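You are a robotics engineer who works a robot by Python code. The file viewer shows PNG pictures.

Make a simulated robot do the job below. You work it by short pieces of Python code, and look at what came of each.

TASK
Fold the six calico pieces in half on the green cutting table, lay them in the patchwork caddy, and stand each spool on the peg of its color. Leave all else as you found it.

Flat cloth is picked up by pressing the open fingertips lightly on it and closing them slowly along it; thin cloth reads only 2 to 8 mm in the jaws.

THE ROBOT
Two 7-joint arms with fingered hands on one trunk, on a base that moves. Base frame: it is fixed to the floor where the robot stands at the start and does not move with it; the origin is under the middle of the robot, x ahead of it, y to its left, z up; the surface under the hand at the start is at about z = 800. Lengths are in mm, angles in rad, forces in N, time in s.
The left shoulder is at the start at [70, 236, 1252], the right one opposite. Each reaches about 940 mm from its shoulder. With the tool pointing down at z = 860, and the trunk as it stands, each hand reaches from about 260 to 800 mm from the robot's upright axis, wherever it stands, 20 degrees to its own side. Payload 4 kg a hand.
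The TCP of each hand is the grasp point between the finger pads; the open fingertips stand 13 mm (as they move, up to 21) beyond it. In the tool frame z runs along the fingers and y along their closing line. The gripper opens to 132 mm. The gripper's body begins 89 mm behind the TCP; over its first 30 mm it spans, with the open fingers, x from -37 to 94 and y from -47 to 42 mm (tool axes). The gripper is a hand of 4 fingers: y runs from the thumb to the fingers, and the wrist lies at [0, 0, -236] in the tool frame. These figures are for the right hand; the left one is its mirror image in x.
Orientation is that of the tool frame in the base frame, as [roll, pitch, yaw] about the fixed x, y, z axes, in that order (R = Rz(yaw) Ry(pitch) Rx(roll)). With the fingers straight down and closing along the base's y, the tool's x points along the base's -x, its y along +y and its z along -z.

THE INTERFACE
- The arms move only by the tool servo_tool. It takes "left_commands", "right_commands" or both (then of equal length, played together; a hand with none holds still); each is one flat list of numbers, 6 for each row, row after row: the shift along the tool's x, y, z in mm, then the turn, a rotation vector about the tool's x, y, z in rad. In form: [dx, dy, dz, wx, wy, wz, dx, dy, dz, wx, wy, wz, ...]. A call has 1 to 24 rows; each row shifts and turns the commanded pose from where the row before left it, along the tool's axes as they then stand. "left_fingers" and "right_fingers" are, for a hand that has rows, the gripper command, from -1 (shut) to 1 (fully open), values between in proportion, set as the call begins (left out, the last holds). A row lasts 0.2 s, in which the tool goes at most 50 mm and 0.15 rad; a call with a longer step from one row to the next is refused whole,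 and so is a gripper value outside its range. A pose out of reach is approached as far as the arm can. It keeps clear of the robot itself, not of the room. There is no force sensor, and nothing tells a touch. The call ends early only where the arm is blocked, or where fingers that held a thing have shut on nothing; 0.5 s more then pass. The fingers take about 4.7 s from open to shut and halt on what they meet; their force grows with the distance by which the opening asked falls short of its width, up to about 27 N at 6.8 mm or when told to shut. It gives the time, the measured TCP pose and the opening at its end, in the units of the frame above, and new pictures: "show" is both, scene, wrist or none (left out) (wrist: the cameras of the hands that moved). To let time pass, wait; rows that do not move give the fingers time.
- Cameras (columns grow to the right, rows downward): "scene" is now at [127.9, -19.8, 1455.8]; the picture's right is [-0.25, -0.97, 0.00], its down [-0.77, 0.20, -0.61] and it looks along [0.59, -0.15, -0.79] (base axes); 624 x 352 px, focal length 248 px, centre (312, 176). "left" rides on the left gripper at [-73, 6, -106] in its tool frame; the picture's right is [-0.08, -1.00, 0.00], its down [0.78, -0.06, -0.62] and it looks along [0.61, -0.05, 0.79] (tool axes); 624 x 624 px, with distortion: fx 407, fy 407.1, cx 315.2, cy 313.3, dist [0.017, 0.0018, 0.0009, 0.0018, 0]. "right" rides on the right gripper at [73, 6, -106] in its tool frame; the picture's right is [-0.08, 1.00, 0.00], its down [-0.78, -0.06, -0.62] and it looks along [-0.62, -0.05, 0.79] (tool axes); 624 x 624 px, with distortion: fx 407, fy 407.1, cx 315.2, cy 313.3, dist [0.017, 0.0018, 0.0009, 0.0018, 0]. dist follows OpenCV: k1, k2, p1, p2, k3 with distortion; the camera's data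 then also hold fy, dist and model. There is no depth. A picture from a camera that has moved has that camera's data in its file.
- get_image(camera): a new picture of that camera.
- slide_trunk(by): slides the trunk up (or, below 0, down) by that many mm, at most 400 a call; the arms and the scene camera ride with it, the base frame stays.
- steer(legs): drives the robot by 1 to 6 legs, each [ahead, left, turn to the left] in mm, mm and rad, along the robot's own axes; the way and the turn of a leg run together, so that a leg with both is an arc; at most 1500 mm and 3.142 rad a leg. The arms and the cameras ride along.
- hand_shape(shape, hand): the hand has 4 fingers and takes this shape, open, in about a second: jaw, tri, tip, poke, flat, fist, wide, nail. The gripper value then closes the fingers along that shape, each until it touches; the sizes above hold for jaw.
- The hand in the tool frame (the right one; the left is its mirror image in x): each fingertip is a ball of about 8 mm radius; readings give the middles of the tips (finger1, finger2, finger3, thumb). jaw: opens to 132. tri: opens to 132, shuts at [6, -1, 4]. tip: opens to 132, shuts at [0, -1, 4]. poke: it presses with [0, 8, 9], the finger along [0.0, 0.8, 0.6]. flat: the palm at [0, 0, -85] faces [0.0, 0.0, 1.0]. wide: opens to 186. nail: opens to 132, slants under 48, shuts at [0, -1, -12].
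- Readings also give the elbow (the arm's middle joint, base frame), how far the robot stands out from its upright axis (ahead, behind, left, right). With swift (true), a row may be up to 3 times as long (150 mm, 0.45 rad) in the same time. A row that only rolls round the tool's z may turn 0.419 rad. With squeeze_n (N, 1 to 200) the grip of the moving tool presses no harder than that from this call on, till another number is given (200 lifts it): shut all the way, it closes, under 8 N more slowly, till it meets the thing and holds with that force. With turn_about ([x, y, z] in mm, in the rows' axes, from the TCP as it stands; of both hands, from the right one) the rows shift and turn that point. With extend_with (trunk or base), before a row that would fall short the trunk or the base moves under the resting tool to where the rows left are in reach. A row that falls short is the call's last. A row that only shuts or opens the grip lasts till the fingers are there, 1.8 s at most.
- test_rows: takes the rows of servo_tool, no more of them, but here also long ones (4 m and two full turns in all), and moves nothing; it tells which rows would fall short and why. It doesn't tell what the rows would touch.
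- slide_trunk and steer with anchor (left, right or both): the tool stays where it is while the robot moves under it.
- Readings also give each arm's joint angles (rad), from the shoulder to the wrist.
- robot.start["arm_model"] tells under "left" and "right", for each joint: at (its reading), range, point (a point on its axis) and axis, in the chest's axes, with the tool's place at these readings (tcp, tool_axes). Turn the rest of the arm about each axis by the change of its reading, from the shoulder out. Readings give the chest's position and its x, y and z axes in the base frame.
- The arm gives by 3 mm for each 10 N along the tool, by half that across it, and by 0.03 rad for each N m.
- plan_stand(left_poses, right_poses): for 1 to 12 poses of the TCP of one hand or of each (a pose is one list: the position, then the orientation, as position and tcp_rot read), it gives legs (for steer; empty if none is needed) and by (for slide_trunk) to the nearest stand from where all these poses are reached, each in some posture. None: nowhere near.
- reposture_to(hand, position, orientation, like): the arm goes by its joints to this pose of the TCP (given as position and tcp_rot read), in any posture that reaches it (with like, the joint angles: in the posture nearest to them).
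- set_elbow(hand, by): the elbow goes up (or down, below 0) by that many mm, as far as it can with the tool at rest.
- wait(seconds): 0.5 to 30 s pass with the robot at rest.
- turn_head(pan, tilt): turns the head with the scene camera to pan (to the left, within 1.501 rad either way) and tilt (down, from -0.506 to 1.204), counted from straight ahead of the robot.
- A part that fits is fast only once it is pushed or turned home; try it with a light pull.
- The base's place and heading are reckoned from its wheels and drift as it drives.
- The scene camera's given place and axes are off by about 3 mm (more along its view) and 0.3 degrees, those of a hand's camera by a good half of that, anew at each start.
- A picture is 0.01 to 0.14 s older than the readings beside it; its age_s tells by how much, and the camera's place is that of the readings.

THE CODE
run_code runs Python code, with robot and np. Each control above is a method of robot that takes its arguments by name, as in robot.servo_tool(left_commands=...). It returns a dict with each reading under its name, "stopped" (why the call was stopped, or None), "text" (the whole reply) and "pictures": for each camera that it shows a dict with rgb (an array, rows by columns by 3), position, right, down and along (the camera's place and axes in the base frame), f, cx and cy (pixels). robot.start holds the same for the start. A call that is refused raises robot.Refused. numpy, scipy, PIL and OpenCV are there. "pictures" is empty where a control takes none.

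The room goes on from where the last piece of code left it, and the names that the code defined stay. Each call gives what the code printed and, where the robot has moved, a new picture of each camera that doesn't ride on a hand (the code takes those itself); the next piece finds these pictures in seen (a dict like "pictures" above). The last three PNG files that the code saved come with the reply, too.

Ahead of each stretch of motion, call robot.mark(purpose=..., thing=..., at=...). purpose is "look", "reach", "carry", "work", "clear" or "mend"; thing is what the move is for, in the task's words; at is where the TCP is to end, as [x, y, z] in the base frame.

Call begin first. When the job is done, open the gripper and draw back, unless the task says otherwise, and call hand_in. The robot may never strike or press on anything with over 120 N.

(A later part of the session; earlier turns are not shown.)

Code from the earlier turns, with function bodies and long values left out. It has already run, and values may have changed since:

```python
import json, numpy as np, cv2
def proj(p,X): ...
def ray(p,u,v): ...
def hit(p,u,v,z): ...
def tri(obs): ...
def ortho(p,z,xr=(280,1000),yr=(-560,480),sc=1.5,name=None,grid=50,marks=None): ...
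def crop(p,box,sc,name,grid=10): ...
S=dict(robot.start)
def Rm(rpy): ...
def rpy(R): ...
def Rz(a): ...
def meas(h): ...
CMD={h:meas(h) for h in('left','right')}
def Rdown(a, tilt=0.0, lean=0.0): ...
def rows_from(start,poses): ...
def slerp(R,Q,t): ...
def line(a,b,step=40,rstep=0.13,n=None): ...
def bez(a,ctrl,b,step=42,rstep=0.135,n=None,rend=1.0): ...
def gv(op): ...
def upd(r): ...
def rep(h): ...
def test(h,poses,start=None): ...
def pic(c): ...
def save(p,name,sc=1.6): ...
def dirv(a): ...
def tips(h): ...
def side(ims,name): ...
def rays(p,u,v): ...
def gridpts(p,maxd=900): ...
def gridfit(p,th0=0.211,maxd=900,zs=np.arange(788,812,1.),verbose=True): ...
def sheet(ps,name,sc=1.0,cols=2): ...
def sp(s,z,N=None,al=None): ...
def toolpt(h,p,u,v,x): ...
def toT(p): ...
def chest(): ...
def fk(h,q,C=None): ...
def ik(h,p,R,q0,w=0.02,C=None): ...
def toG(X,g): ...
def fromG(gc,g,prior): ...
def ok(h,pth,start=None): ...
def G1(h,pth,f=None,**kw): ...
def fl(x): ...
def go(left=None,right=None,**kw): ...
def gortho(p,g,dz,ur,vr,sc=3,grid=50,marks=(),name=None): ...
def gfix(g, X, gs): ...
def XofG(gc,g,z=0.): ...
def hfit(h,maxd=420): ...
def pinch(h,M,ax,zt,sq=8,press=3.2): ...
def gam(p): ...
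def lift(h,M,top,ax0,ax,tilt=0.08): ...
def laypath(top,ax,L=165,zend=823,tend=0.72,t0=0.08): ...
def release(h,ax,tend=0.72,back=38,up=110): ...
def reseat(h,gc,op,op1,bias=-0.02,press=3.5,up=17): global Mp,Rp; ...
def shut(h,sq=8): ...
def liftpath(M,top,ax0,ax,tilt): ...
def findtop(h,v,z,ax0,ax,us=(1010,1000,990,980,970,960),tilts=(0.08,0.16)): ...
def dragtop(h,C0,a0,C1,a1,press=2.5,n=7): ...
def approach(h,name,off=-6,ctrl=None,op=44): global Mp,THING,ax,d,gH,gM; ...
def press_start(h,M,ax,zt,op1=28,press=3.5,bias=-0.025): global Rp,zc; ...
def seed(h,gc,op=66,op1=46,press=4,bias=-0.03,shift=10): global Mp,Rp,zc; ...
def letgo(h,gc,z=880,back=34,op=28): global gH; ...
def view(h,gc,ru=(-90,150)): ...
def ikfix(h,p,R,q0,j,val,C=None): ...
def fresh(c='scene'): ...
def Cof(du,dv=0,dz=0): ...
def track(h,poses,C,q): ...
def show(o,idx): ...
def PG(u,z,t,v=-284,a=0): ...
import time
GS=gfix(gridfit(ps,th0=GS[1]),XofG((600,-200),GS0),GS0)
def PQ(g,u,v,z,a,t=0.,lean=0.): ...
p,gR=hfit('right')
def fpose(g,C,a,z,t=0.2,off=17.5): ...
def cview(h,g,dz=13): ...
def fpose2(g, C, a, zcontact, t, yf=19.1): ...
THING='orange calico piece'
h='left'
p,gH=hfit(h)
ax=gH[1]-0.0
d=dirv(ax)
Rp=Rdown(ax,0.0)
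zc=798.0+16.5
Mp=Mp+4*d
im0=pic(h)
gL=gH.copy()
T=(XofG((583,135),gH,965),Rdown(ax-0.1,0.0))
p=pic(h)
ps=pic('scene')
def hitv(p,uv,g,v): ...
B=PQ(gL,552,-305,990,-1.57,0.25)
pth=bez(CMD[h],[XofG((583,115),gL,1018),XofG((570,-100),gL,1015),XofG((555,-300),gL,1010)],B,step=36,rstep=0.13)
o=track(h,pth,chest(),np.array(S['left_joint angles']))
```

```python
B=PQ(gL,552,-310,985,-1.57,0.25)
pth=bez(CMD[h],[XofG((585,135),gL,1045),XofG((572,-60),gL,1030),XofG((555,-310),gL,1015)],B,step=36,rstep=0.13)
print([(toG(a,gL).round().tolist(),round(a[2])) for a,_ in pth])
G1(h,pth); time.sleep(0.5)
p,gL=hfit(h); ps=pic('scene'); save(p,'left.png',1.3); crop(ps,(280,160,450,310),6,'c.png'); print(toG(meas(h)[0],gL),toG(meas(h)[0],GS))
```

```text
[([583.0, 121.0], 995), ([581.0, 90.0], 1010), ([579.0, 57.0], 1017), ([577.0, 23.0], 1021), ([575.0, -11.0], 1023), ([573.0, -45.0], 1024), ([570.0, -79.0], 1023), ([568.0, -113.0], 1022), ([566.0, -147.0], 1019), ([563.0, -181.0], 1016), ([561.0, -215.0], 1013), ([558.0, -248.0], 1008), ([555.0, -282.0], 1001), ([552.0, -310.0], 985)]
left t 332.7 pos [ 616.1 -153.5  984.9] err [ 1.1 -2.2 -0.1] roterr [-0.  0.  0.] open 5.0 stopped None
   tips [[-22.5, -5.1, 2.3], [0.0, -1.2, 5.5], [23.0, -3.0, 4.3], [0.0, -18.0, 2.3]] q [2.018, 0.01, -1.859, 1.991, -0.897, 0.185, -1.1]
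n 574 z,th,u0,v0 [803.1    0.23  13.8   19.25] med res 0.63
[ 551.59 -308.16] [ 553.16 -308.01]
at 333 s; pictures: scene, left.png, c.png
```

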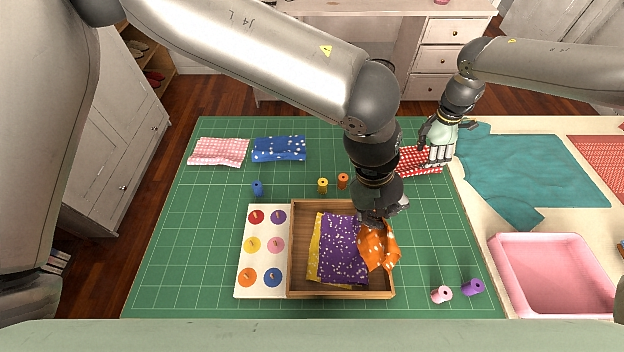

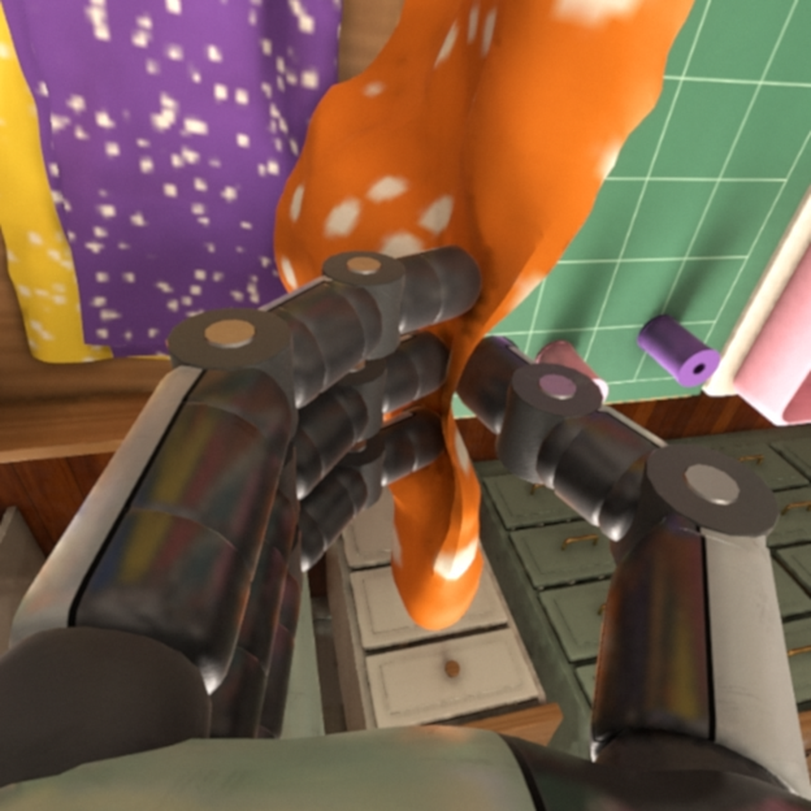

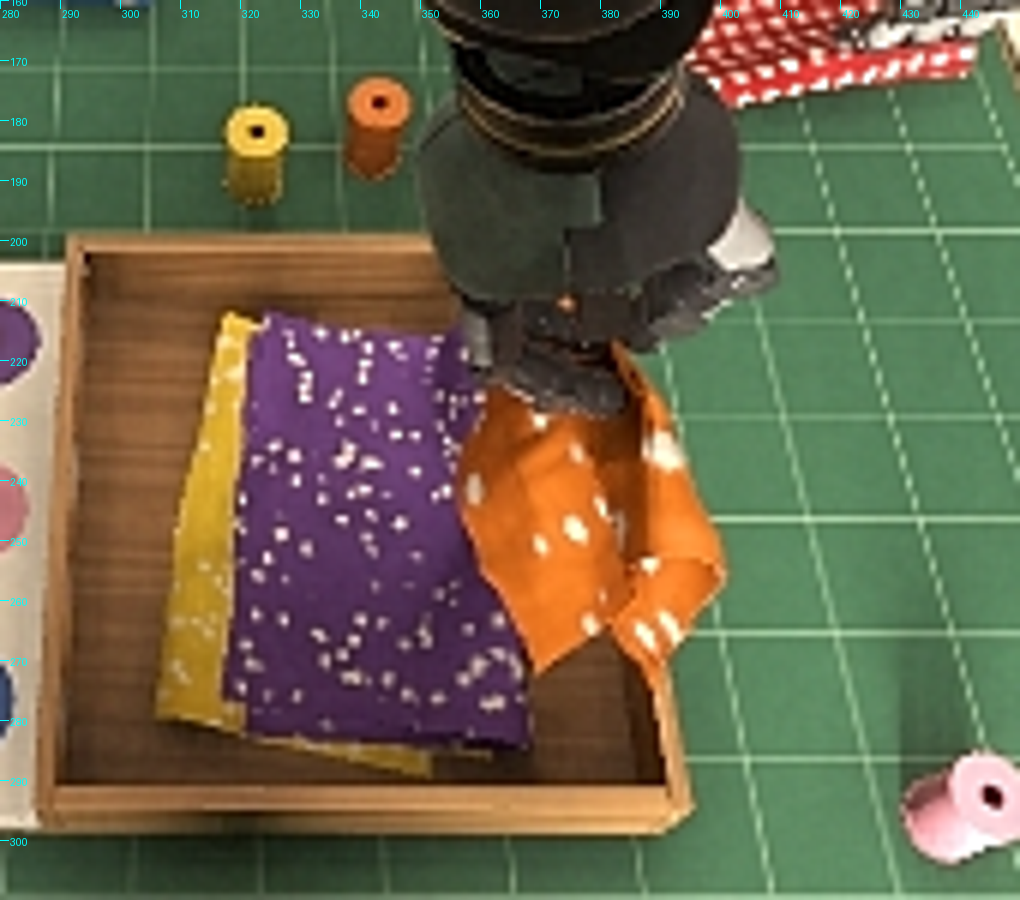

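```python
gL=GS.copy(); gL[0]=798.0; gL[2]+=1.0
lay=[PQ(gL,547,v,z,-1.57,t) for v,z,t in[(-318,966,0.25),(-312,950,0.26),(-294,940,0.27),(-273,931,0.29),(-252,920,0.31),(-232,907,0.33),(-213,893,0.35),(-196,880,0.37)]]
G1(h,lay); p,ps=cview(h,gL,23)
```

```text
left t 335.8 pos [586.6 -47.5 879.2] err [ 0.7 -2.  -0.8] roterr [ 0. -0.  0.] open 5.0 stopped None
   tips [[-22.5, -5.1, 2.3], [0.0, -1.2, 5.5], [23.0, -3.0, 4.3], [0.0, -18.0, 2.3]] q [1.82, 0.339, -2.138, 2.22, -0.681, -0.164, -1.4]
at 336 s; pictures: scene, left.png, o1.png
```

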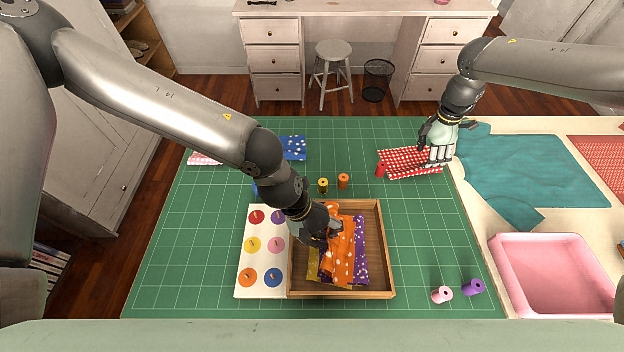

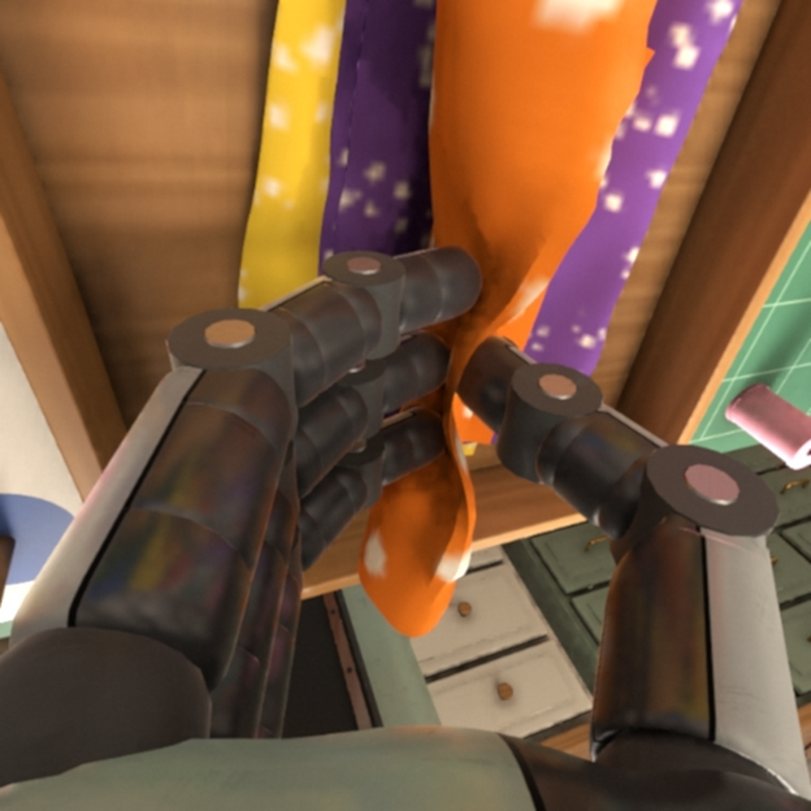

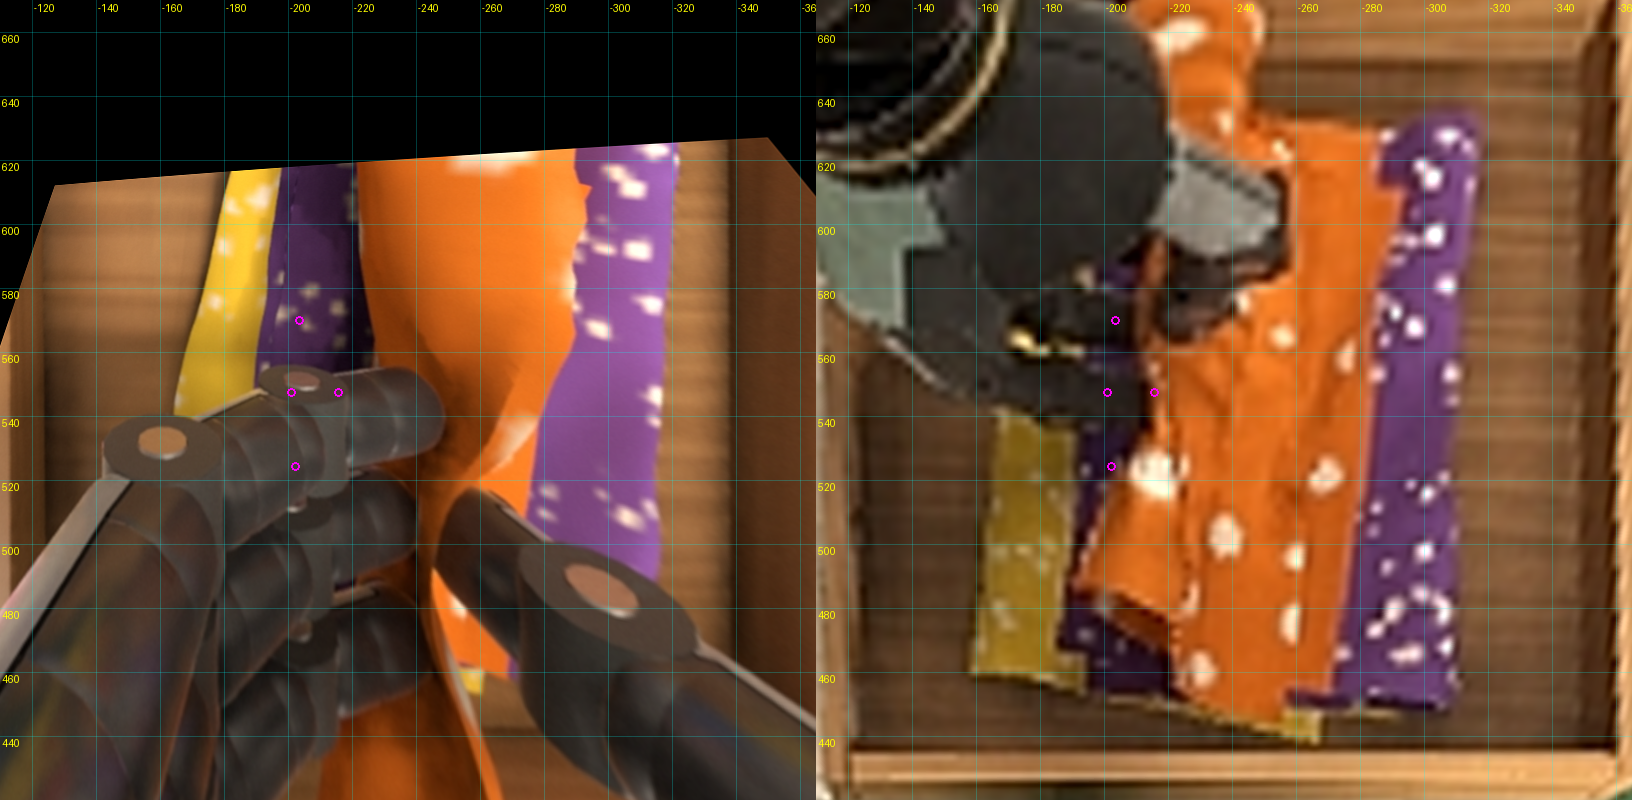

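```python
lay=[PQ(gL,548,v,z,-1.6,t) for v,z,t in[(-186,869,0.38),(-179,859,0.4),(-176,852,0.4)]]
G1(h,lay,quiet=True)
robot.mark(purpose='clear',thing=THING,at=fl(XofG((560,-150),gL,925)))
pth=[PQ(gL,u,v,z,-1.6,t) for u,v,z,t in[(548,-175,854,0.4),(548,-171,857,0.39),(548,-165,863,0.36),(548,-160,875,0.31),(550,-157,895,0.25),(556,-150,920,0.18)]]
G1(h,pth,28); time.sleep(0.4); p,ps=cview(h,gL,23)
```

```text
left t 338.9 pos [585.5  -0.8 919.2] err [ 1.2 -2.1 -0.8] roterr [ 0.  0. -0.] open 28.0 stopped None
   tips [[-22.8, 21.8, 4.7], [0.7, 22.2, 4.9], [22.7, 22.2, 5.3], [-0.3, -23.2, 3.1]] q [1.997, 0.316, -2.112, 2.248, -0.843, 0.035, -1.321]
at 339 s; pictures: scene, left.png, o1.png
```

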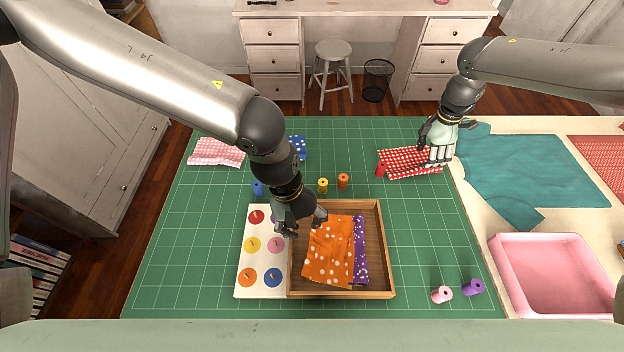

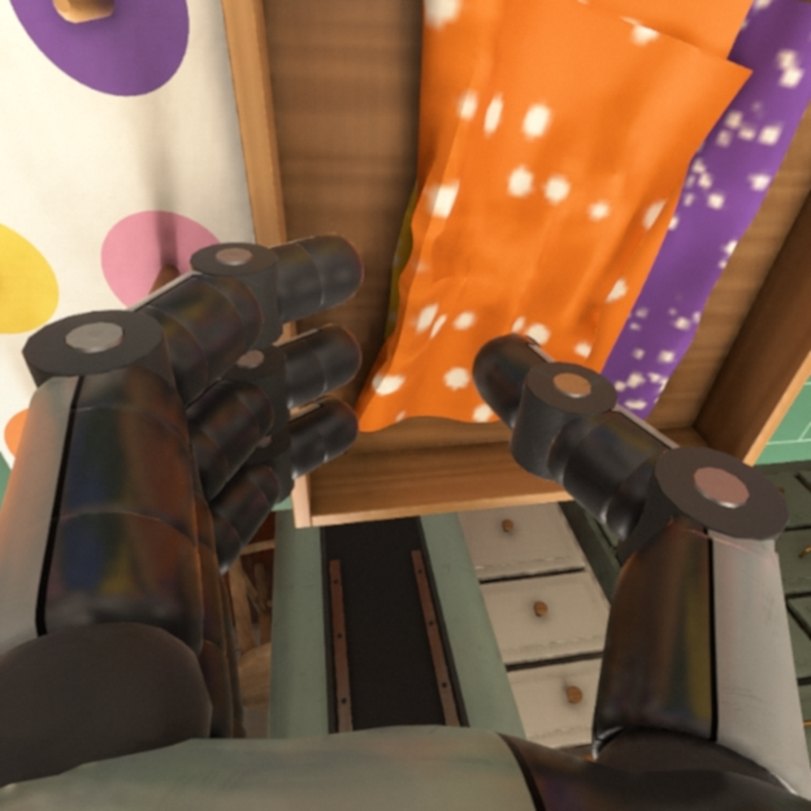

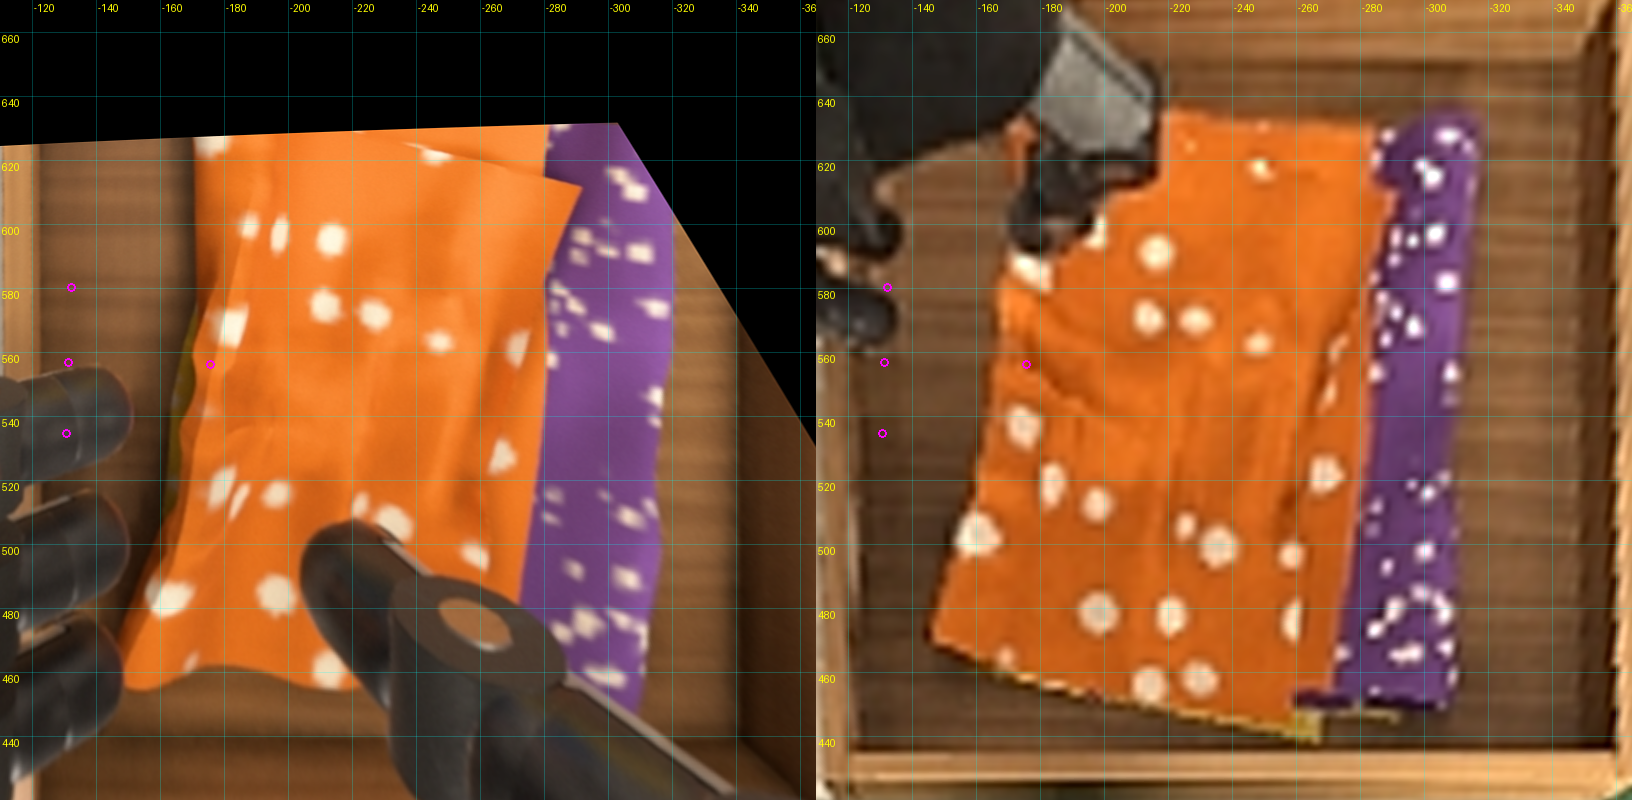

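```python
THING='pink calico piece'
B=PQ(GS,828,152,874,-0.03)
robot.mark(purpose='reach',thing=THING,at=fl(B[0]))
pth=bez(CMD['left'],[XofG((575,-125),gL,950),XofG((800,130),gL,935)],B,step=36)
G1('left',pth,40)
h='right'; p,gH=hfit(h); view(h,(830,-505),(-90,130))
```

```text
left t 341.9 pos [781.6 354.9 874.1] err [ 1.  -1.6  0.1] roterr [ 0. -0.  0.] open 39.5 stopped None
   tips [[-23.0, 28.1, 4.9], [0.1, 27.6, 5.1], [23.1, 28.2, 5.2], [0.8, -28.6, 4.1]] q [1.737, 0.571, -2.152, 1.178, -1.159, 0.305, -0.972]
n 6239 z,th,u0,v0 [797.5    0.22  11.71 -22.09] med res 0.5
at 342 s; pictures: scene, o1.png, right.png
```

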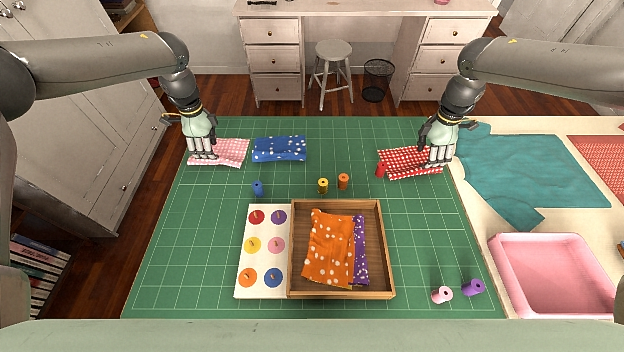

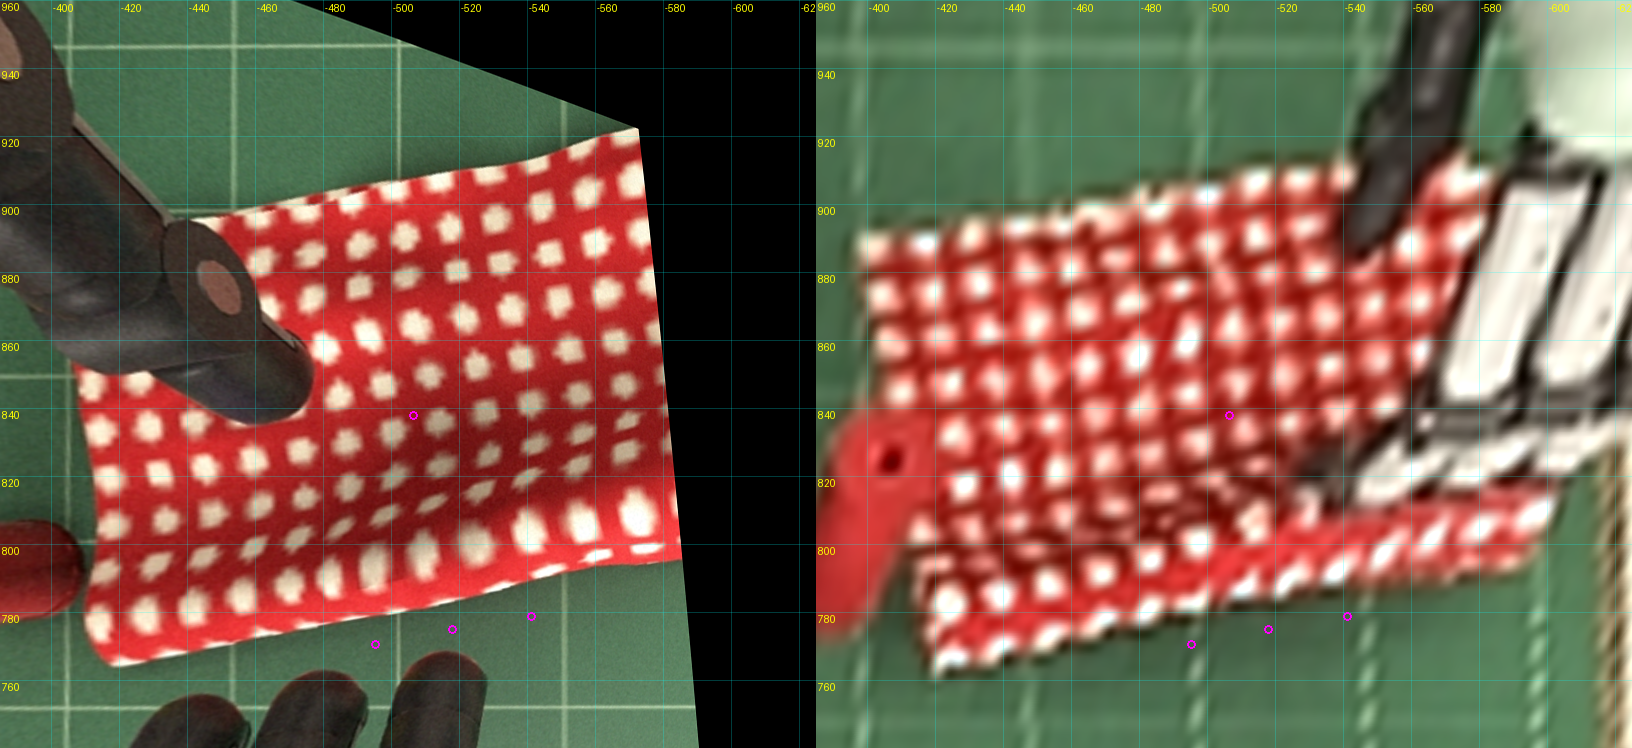

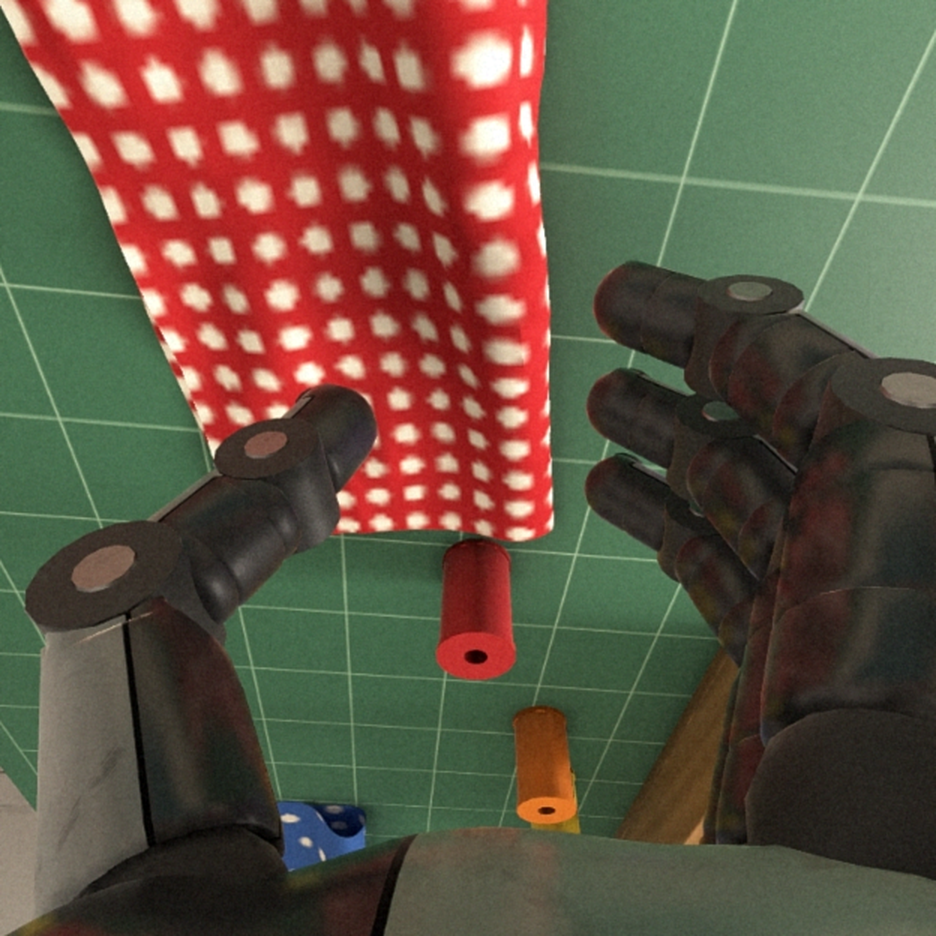

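```python
THING='red calico piece'
def foldpick(h,gc,a,zmat,D=24,op=38,press=3):
    global Mp,Rp,zc,ax,d
    ax=gH[1]+a; d=dirv(ax); off=np.r_[(meas(h)[0]-CMD[h][0])[:2],0]
    Mp=XofG(gc,gH)-0.7*off; Rp=Rdown(ax,0.0); zc=zmat+16.5
    robot.mark(purpose='reach',thing=THING,at=fl(Mp+[0,0,zc-press]))
    pth=[(CMD[h][0]*[.4,.4,0]+Mp*.6+[0,0,zc+40],Rp)]+[(Mp+[0,0,zc+z],Rp) for z in(22,10,2,-press)]
    G1(h,pth,op,squeeze_n=20); im0=pic(h)
    robot.mark(purpose='work',thing=THING,at=fl(Mp+D*d+[0,0,zc-press]))
    G1(h,[(Mp+s*D*d+[0,0,zc-press],Rp) for s in(.17,.5,.83,1)]); Mp=Mp+D*d
    im1=pic(h); sheet([im0,im1],h+'.png',1.3)
    ps=pic('scene'); tg=[toG(t,gH) for t in tips(h)]
    ur=(gc[0]-50,gc[0]+170); vr=(gc[1]-120,gc[1]+120)
    side([gortho(im1,gH,5,ur,vr,3.4,marks=tg,grid=20),gortho(ps,GS,5,ur,vr,3.4,marks=tg,grid=20)],'o1.png')
foldpick('right',(789,-508),0.17,gH[0])
```

```text
right t 343.4 pos [ 885.8 -297.4  813.6] err [1.5 0.1 2.6] roterr [ 0. -0.  0.] open 38.0 stopped None
   tips [[23.2, 26.5, 4.4], [-0.2, 27.0, 4.5], [-23.5, 26.9, 4.9], [0.6, -28.0, 3.3]] q [1.637, 0.7, -2.122, 1.337, -1.08, 0.159, -1.068]
right t 344.7 pos [ 907.1 -288.8  813.6] err [ 0.6 -0.4  2.6] roterr [-0. -0. -0.] open 36.8 stopped None
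   tips [[23.0, 23.9, 4.3], [-0.2, 27.0, 4.5], [-23.5, 26.9, 4.9], [0.5, -26.6, 3.0]] q [1.635, 0.623, -2.152, 1.218, -1.07, 0.225, -1.086]
at 345 s; pictures: scene, right.png, o1.png
```

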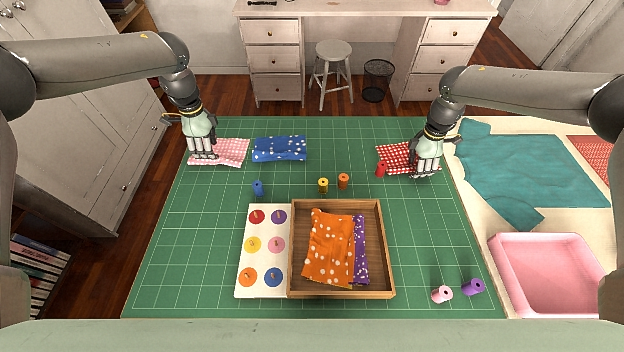

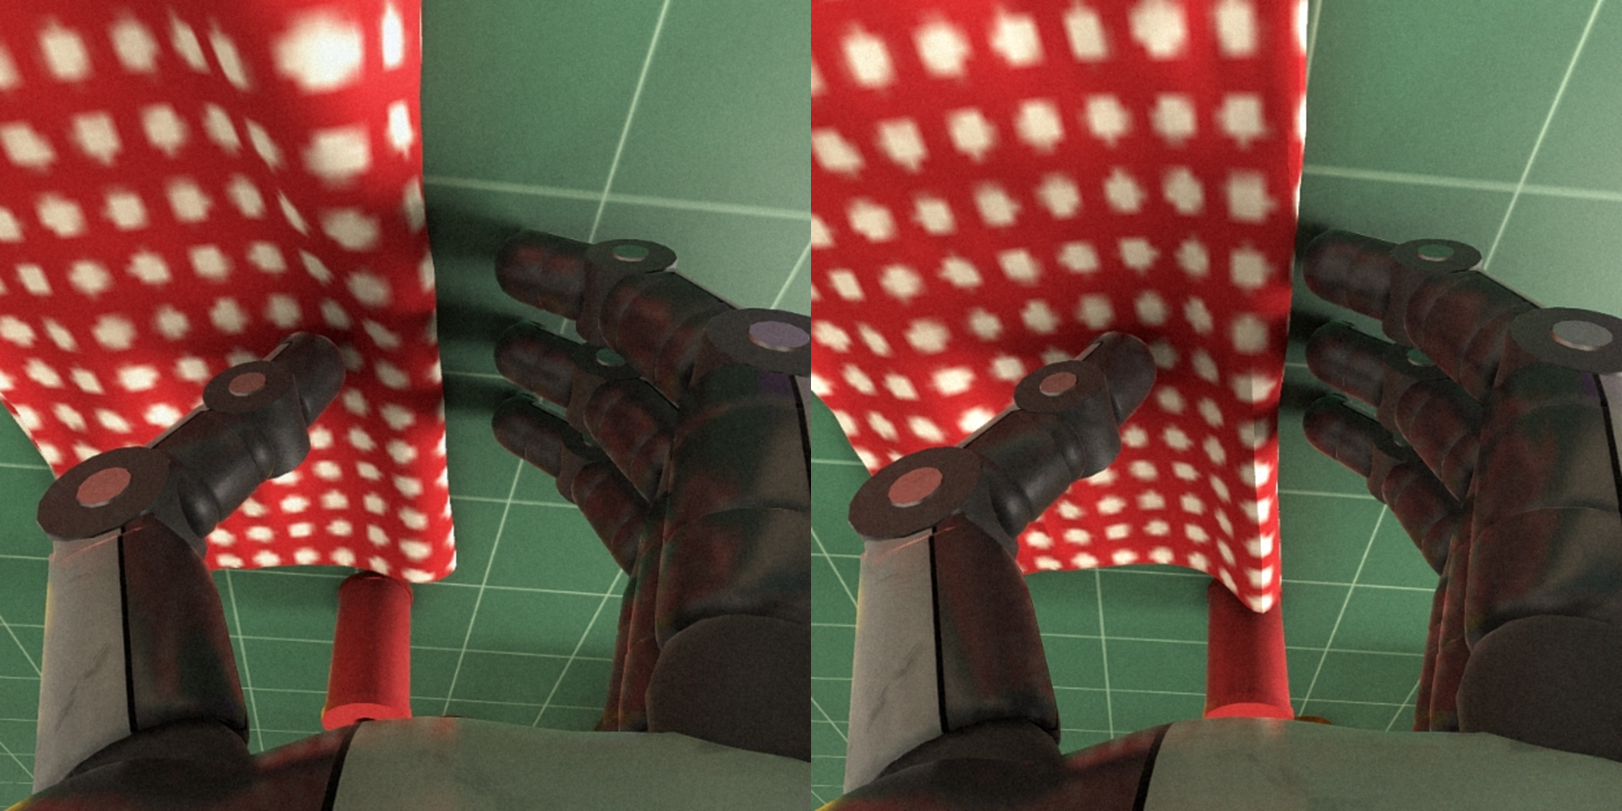

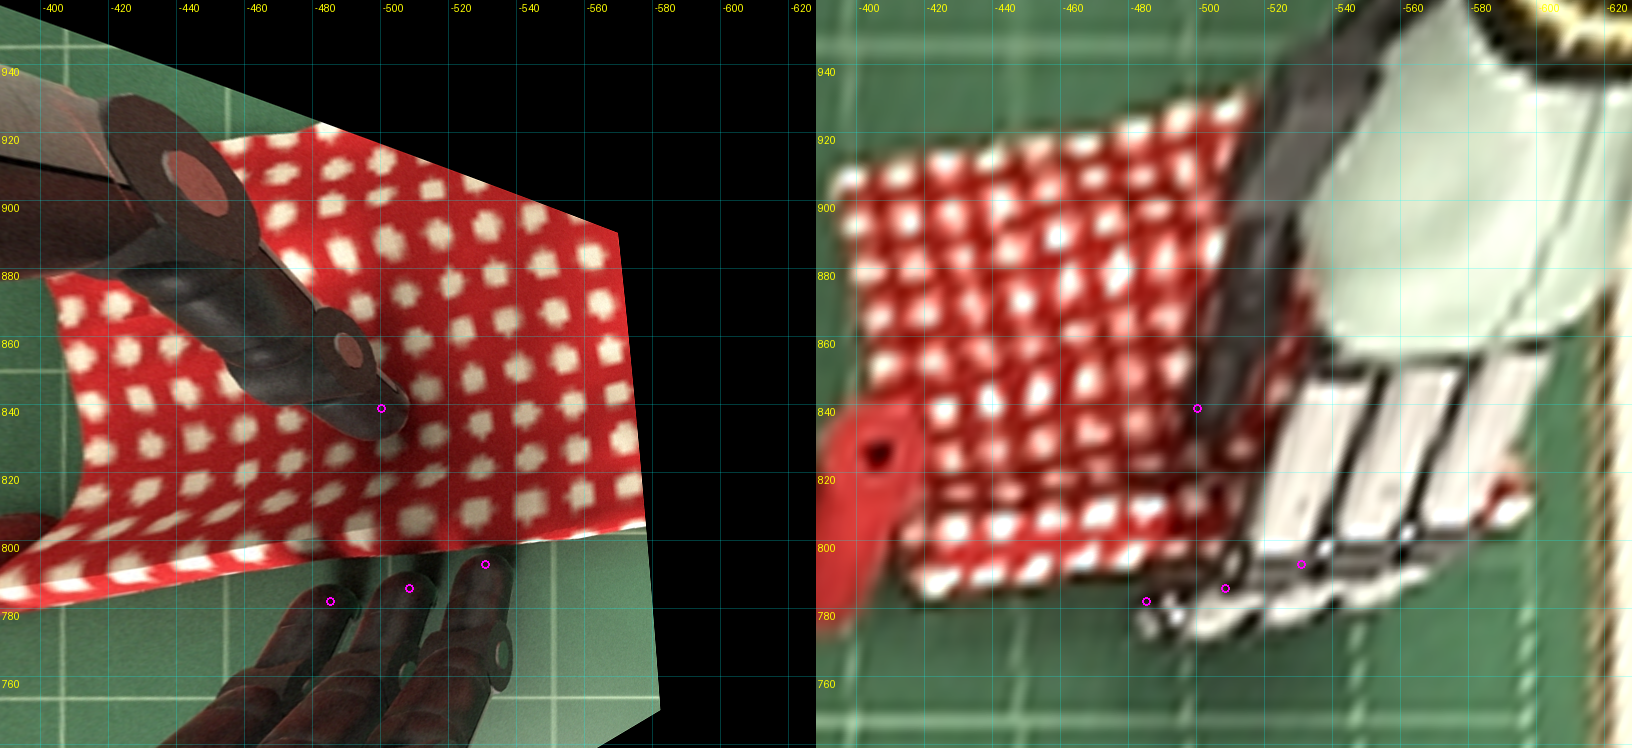

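```python
def foldclose(h,sh=7):
    global Mp
    go(**{h:[(Mp-s*sh*d+[0,0,zc-3],Rp) for s in(.25,.55,.85,1)],h[0]+'f':17},quiet=True); Mp=Mp-sh*d
    r=go(**{h:[(Mp+[0,0,zc+z],Rp) for z in(-2,-0.8,0.3,1.0,1.3)],h[0]+'f':0},squeeze_n=8)
    im0=pic(h); save(im0,h+'.png',1.3); T=tips(h); print('tipdist',np.linalg.norm(T[1]-T[3]))
foldclose('right')
```

```text
right t 347.5 pos [ 901.8 -291.2  814.8] err [ 1.8 -0.1 -0.5] roterr [0. 0. 0.] open 6.5 stopped None
   tips [[23.5, 5.6, 4.0], [0.3, 10.3, 4.0], [-22.9, 7.3, 3.2], [-0.5, -6.1, -0.7]] q [1.642, 0.649, -2.147, 1.26, -1.07, 0.209, -1.079]
tipdist 17.078934392988348
at 347 s; pictures: scene, right.png
```

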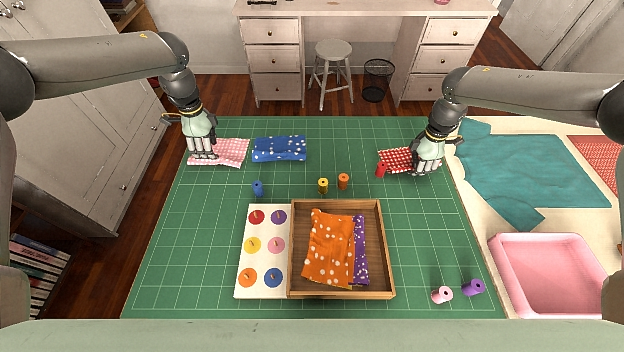

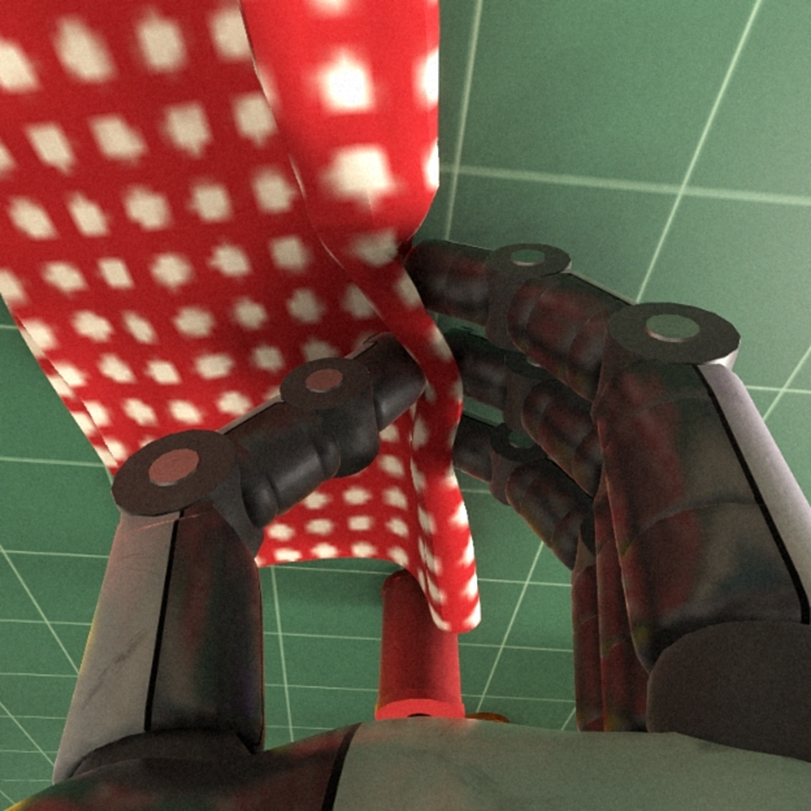

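```python
robot.mark(purpose='carry',thing=THING,at=fl(XofG((546,-305),gR,855)))
n_=dirv(ax-np.pi/2)
T=(XofG((858,-520),gH,985),Rdown(ax+0.05,0.05))
pth=[(Mp+1*d+2*n_+[0,0,zc+9],Rp),(Mp+5*d+6*n_+[0,0,zc+22],Rp)]; pth+=bez(pth[-1],[Mp+45*d+24*n_+[0,0,885]],T,n=6)
G1(h,pth); time.sleep(0.3)
p=pic(h); ps=pic('scene'); save(p,'right.png',1.3); crop(ps,(350,90,490,210),7,'c.png')
```

```text
right t 349.6 pos [ 956.2 -295.   984.3] err [ 1.4 -0.3 -0.7] roterr [ 0. -0.  0.] open 5.0 stopped None
   tips [[22.9, 3.7, 2.8], [0.3, 10.3, 4.0], [-22.9, 6.4, 4.1], [-0.4, -4.9, 1.5]] q [1.913, 0.599, -2.136, 1.121, -1.306, 0.394, -1.271]
at 350 s; pictures: scene, right.png, c.png
```

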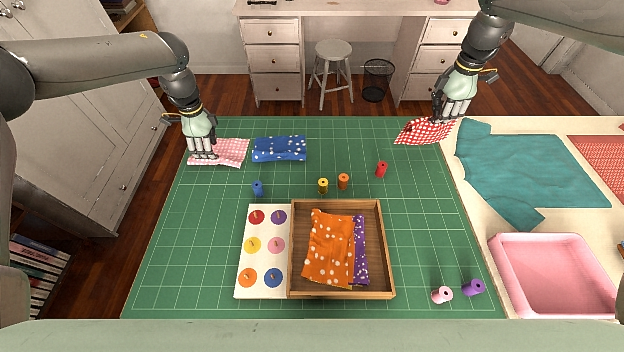

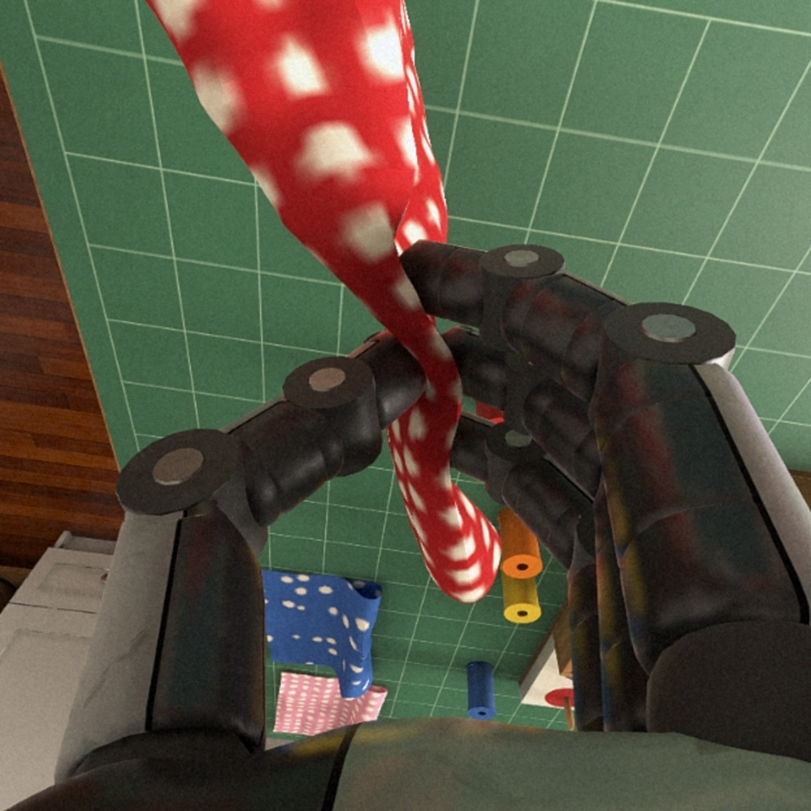

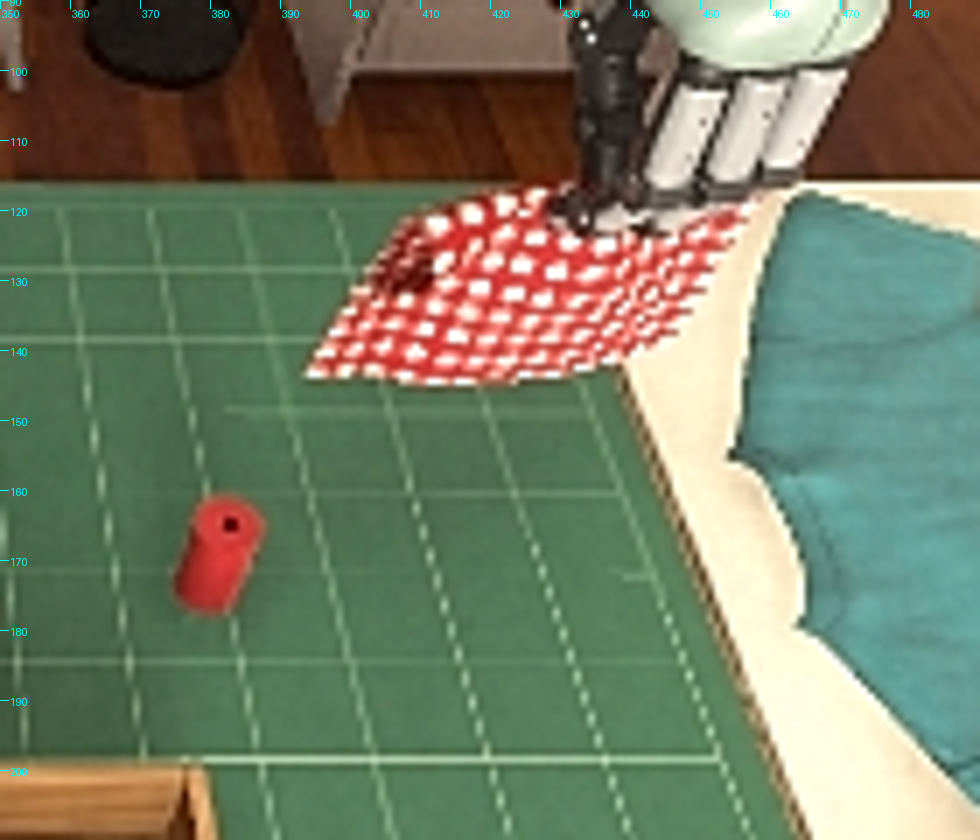

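```python
B=PQ(gR,548,-172,985,1.42,0.2)
pth=bez(CMD[h],[XofG((830,-500),gR,1030),XofG((640,-340),gR,1025),XofG((555,-175),gR,1012)],B,step=36,rstep=0.13)
print([(toG(a,gR).round().tolist(),round(a[2])) for a,_ in pth])
o=track(h,pth,chest(),np.array(S['right_joint angles'])); show(o,[0,3,6,9,len(pth)-1])
G1(h,pth); time.sleep(0.5)
p=pic(h); ps=pic('scene'); save(p,'right.png',1.3); crop(ps,(240,170,410,320),6,'c.png')
```

```text
[([832.0, -501.0], 1002), ([807.0, -479.0], 1009), ([783.0, -455.0], 1014), ([758.0, -431.0], 1016), ([735.0, -407.0], 1018), ([712.0, -382.0], 1019), ([689.0, -357.0], 1018), ([667.0, -331.0], 1018), ([645.0, -305.0], 1016), ([624.0, -278.0], 1014), ([603.0, -251.0], 1011), ([584.0, -224.0], 1007), ([565.0, -196.0], 1000), ([548.0, -172.0], 985)]
   0 [ 1.96  0.65 -2.11  1.27 -1.32  0.37 -1.27] 0.0 0.0 elbow [ 539. -595.] 1347
   3 [ 2.04  0.76 -2.03  1.7  -1.31  0.3  -1.2 ] 0.0 0.0 elbow [ 510. -626.] 1360
   6 [ 2.05  0.76 -1.95  2.01 -1.26  0.26 -1.14] 0.0 0.0 elbow [ 508. -625.] 1366
   9 [ 2.03  0.66 -1.87  2.21 -1.19  0.23 -1.07] 0.0 0.0 elbow [ 529. -595.] 1373
   13 [ 1.95  0.37 -1.81  2.29 -1.09  0.11 -1.04] 0.0 0.0 elbow [ 575. -503.] 1368
right t 353.5 pos [583.  -19.6 984.4] err [ 1.4  1.1 -0.6] roterr [-0. -0.  0.] open 5.0 stopped None
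   tips [[22.9, 3.7, 2.8], [0.3, 10.3, 4.0], [-22.9, 6.4, 4.1], [-0.4, -4.9, 1.5]] q [1.972, 0.356, -1.822, 2.292, -1.072, 0.106, -1.031]
at 354 s; pictures: scene, right.png, c.png
```

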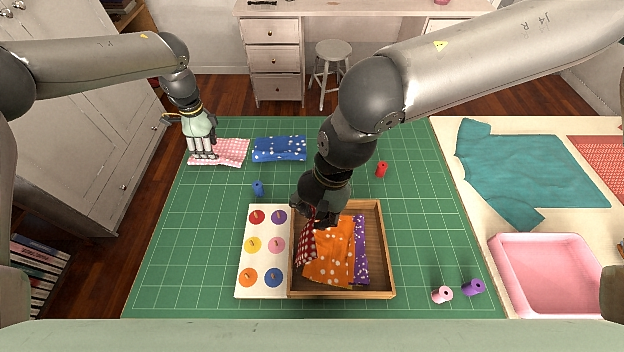

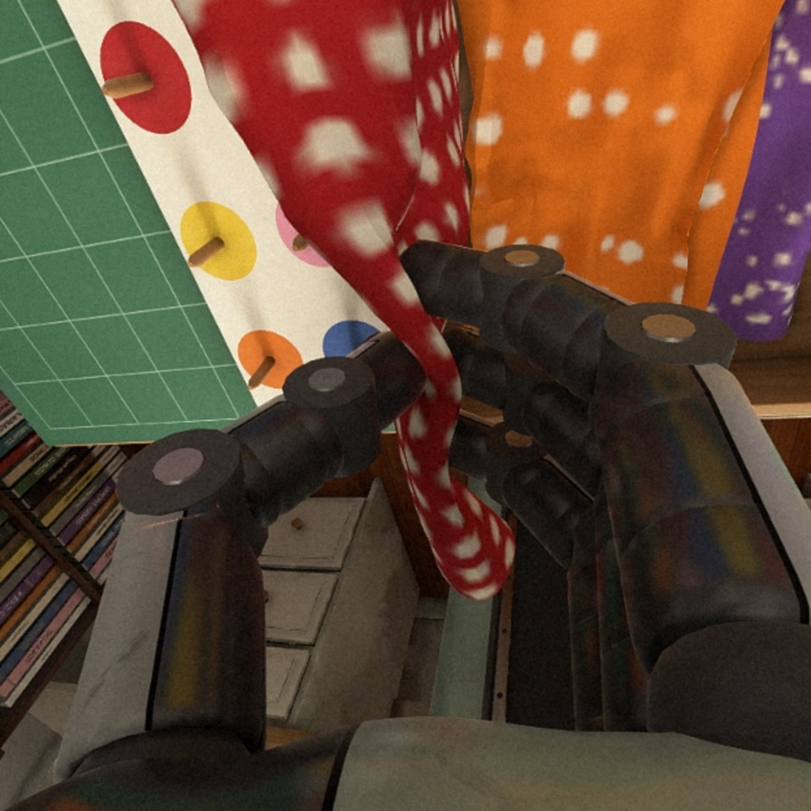

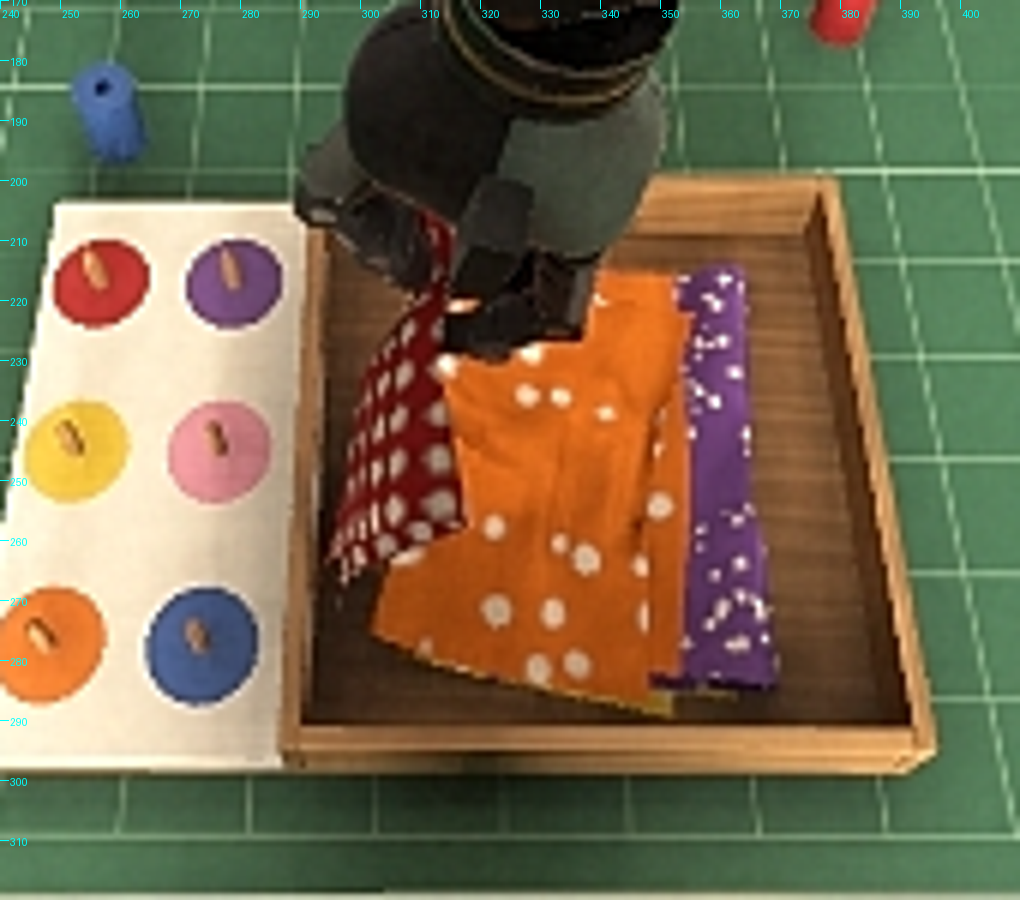

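```python
lay=[PQ(gR,545,v,z,1.42,t) for v,z,t in[(-186,975,0.2),(-203,962,0.21),(-221,948,0.23),(-239,933,0.26),(-256,918,0.29),(-272,903,0.32),(-286,889,0.35),(-297,878,0.37)]]
G1(h,lay); p,ps=cview(h,gR,28)
```

```text
right t 356.1 pos [ 606.7 -143.6  877.3] err [ 1.1 -0.2 -0.7] roterr [ 0.  0. -0.] open 5.0 stopped None
   tips [[22.9, 3.7, 2.8], [0.3, 10.3, 4.0], [-22.9, 6.4, 4.1], [-0.4, -4.9, 1.5]] q [1.719, 0.932, -2.096, 2.402, -0.843, -0.216, -1.656]
at 356 s; pictures: scene, right.png, o1.png
```

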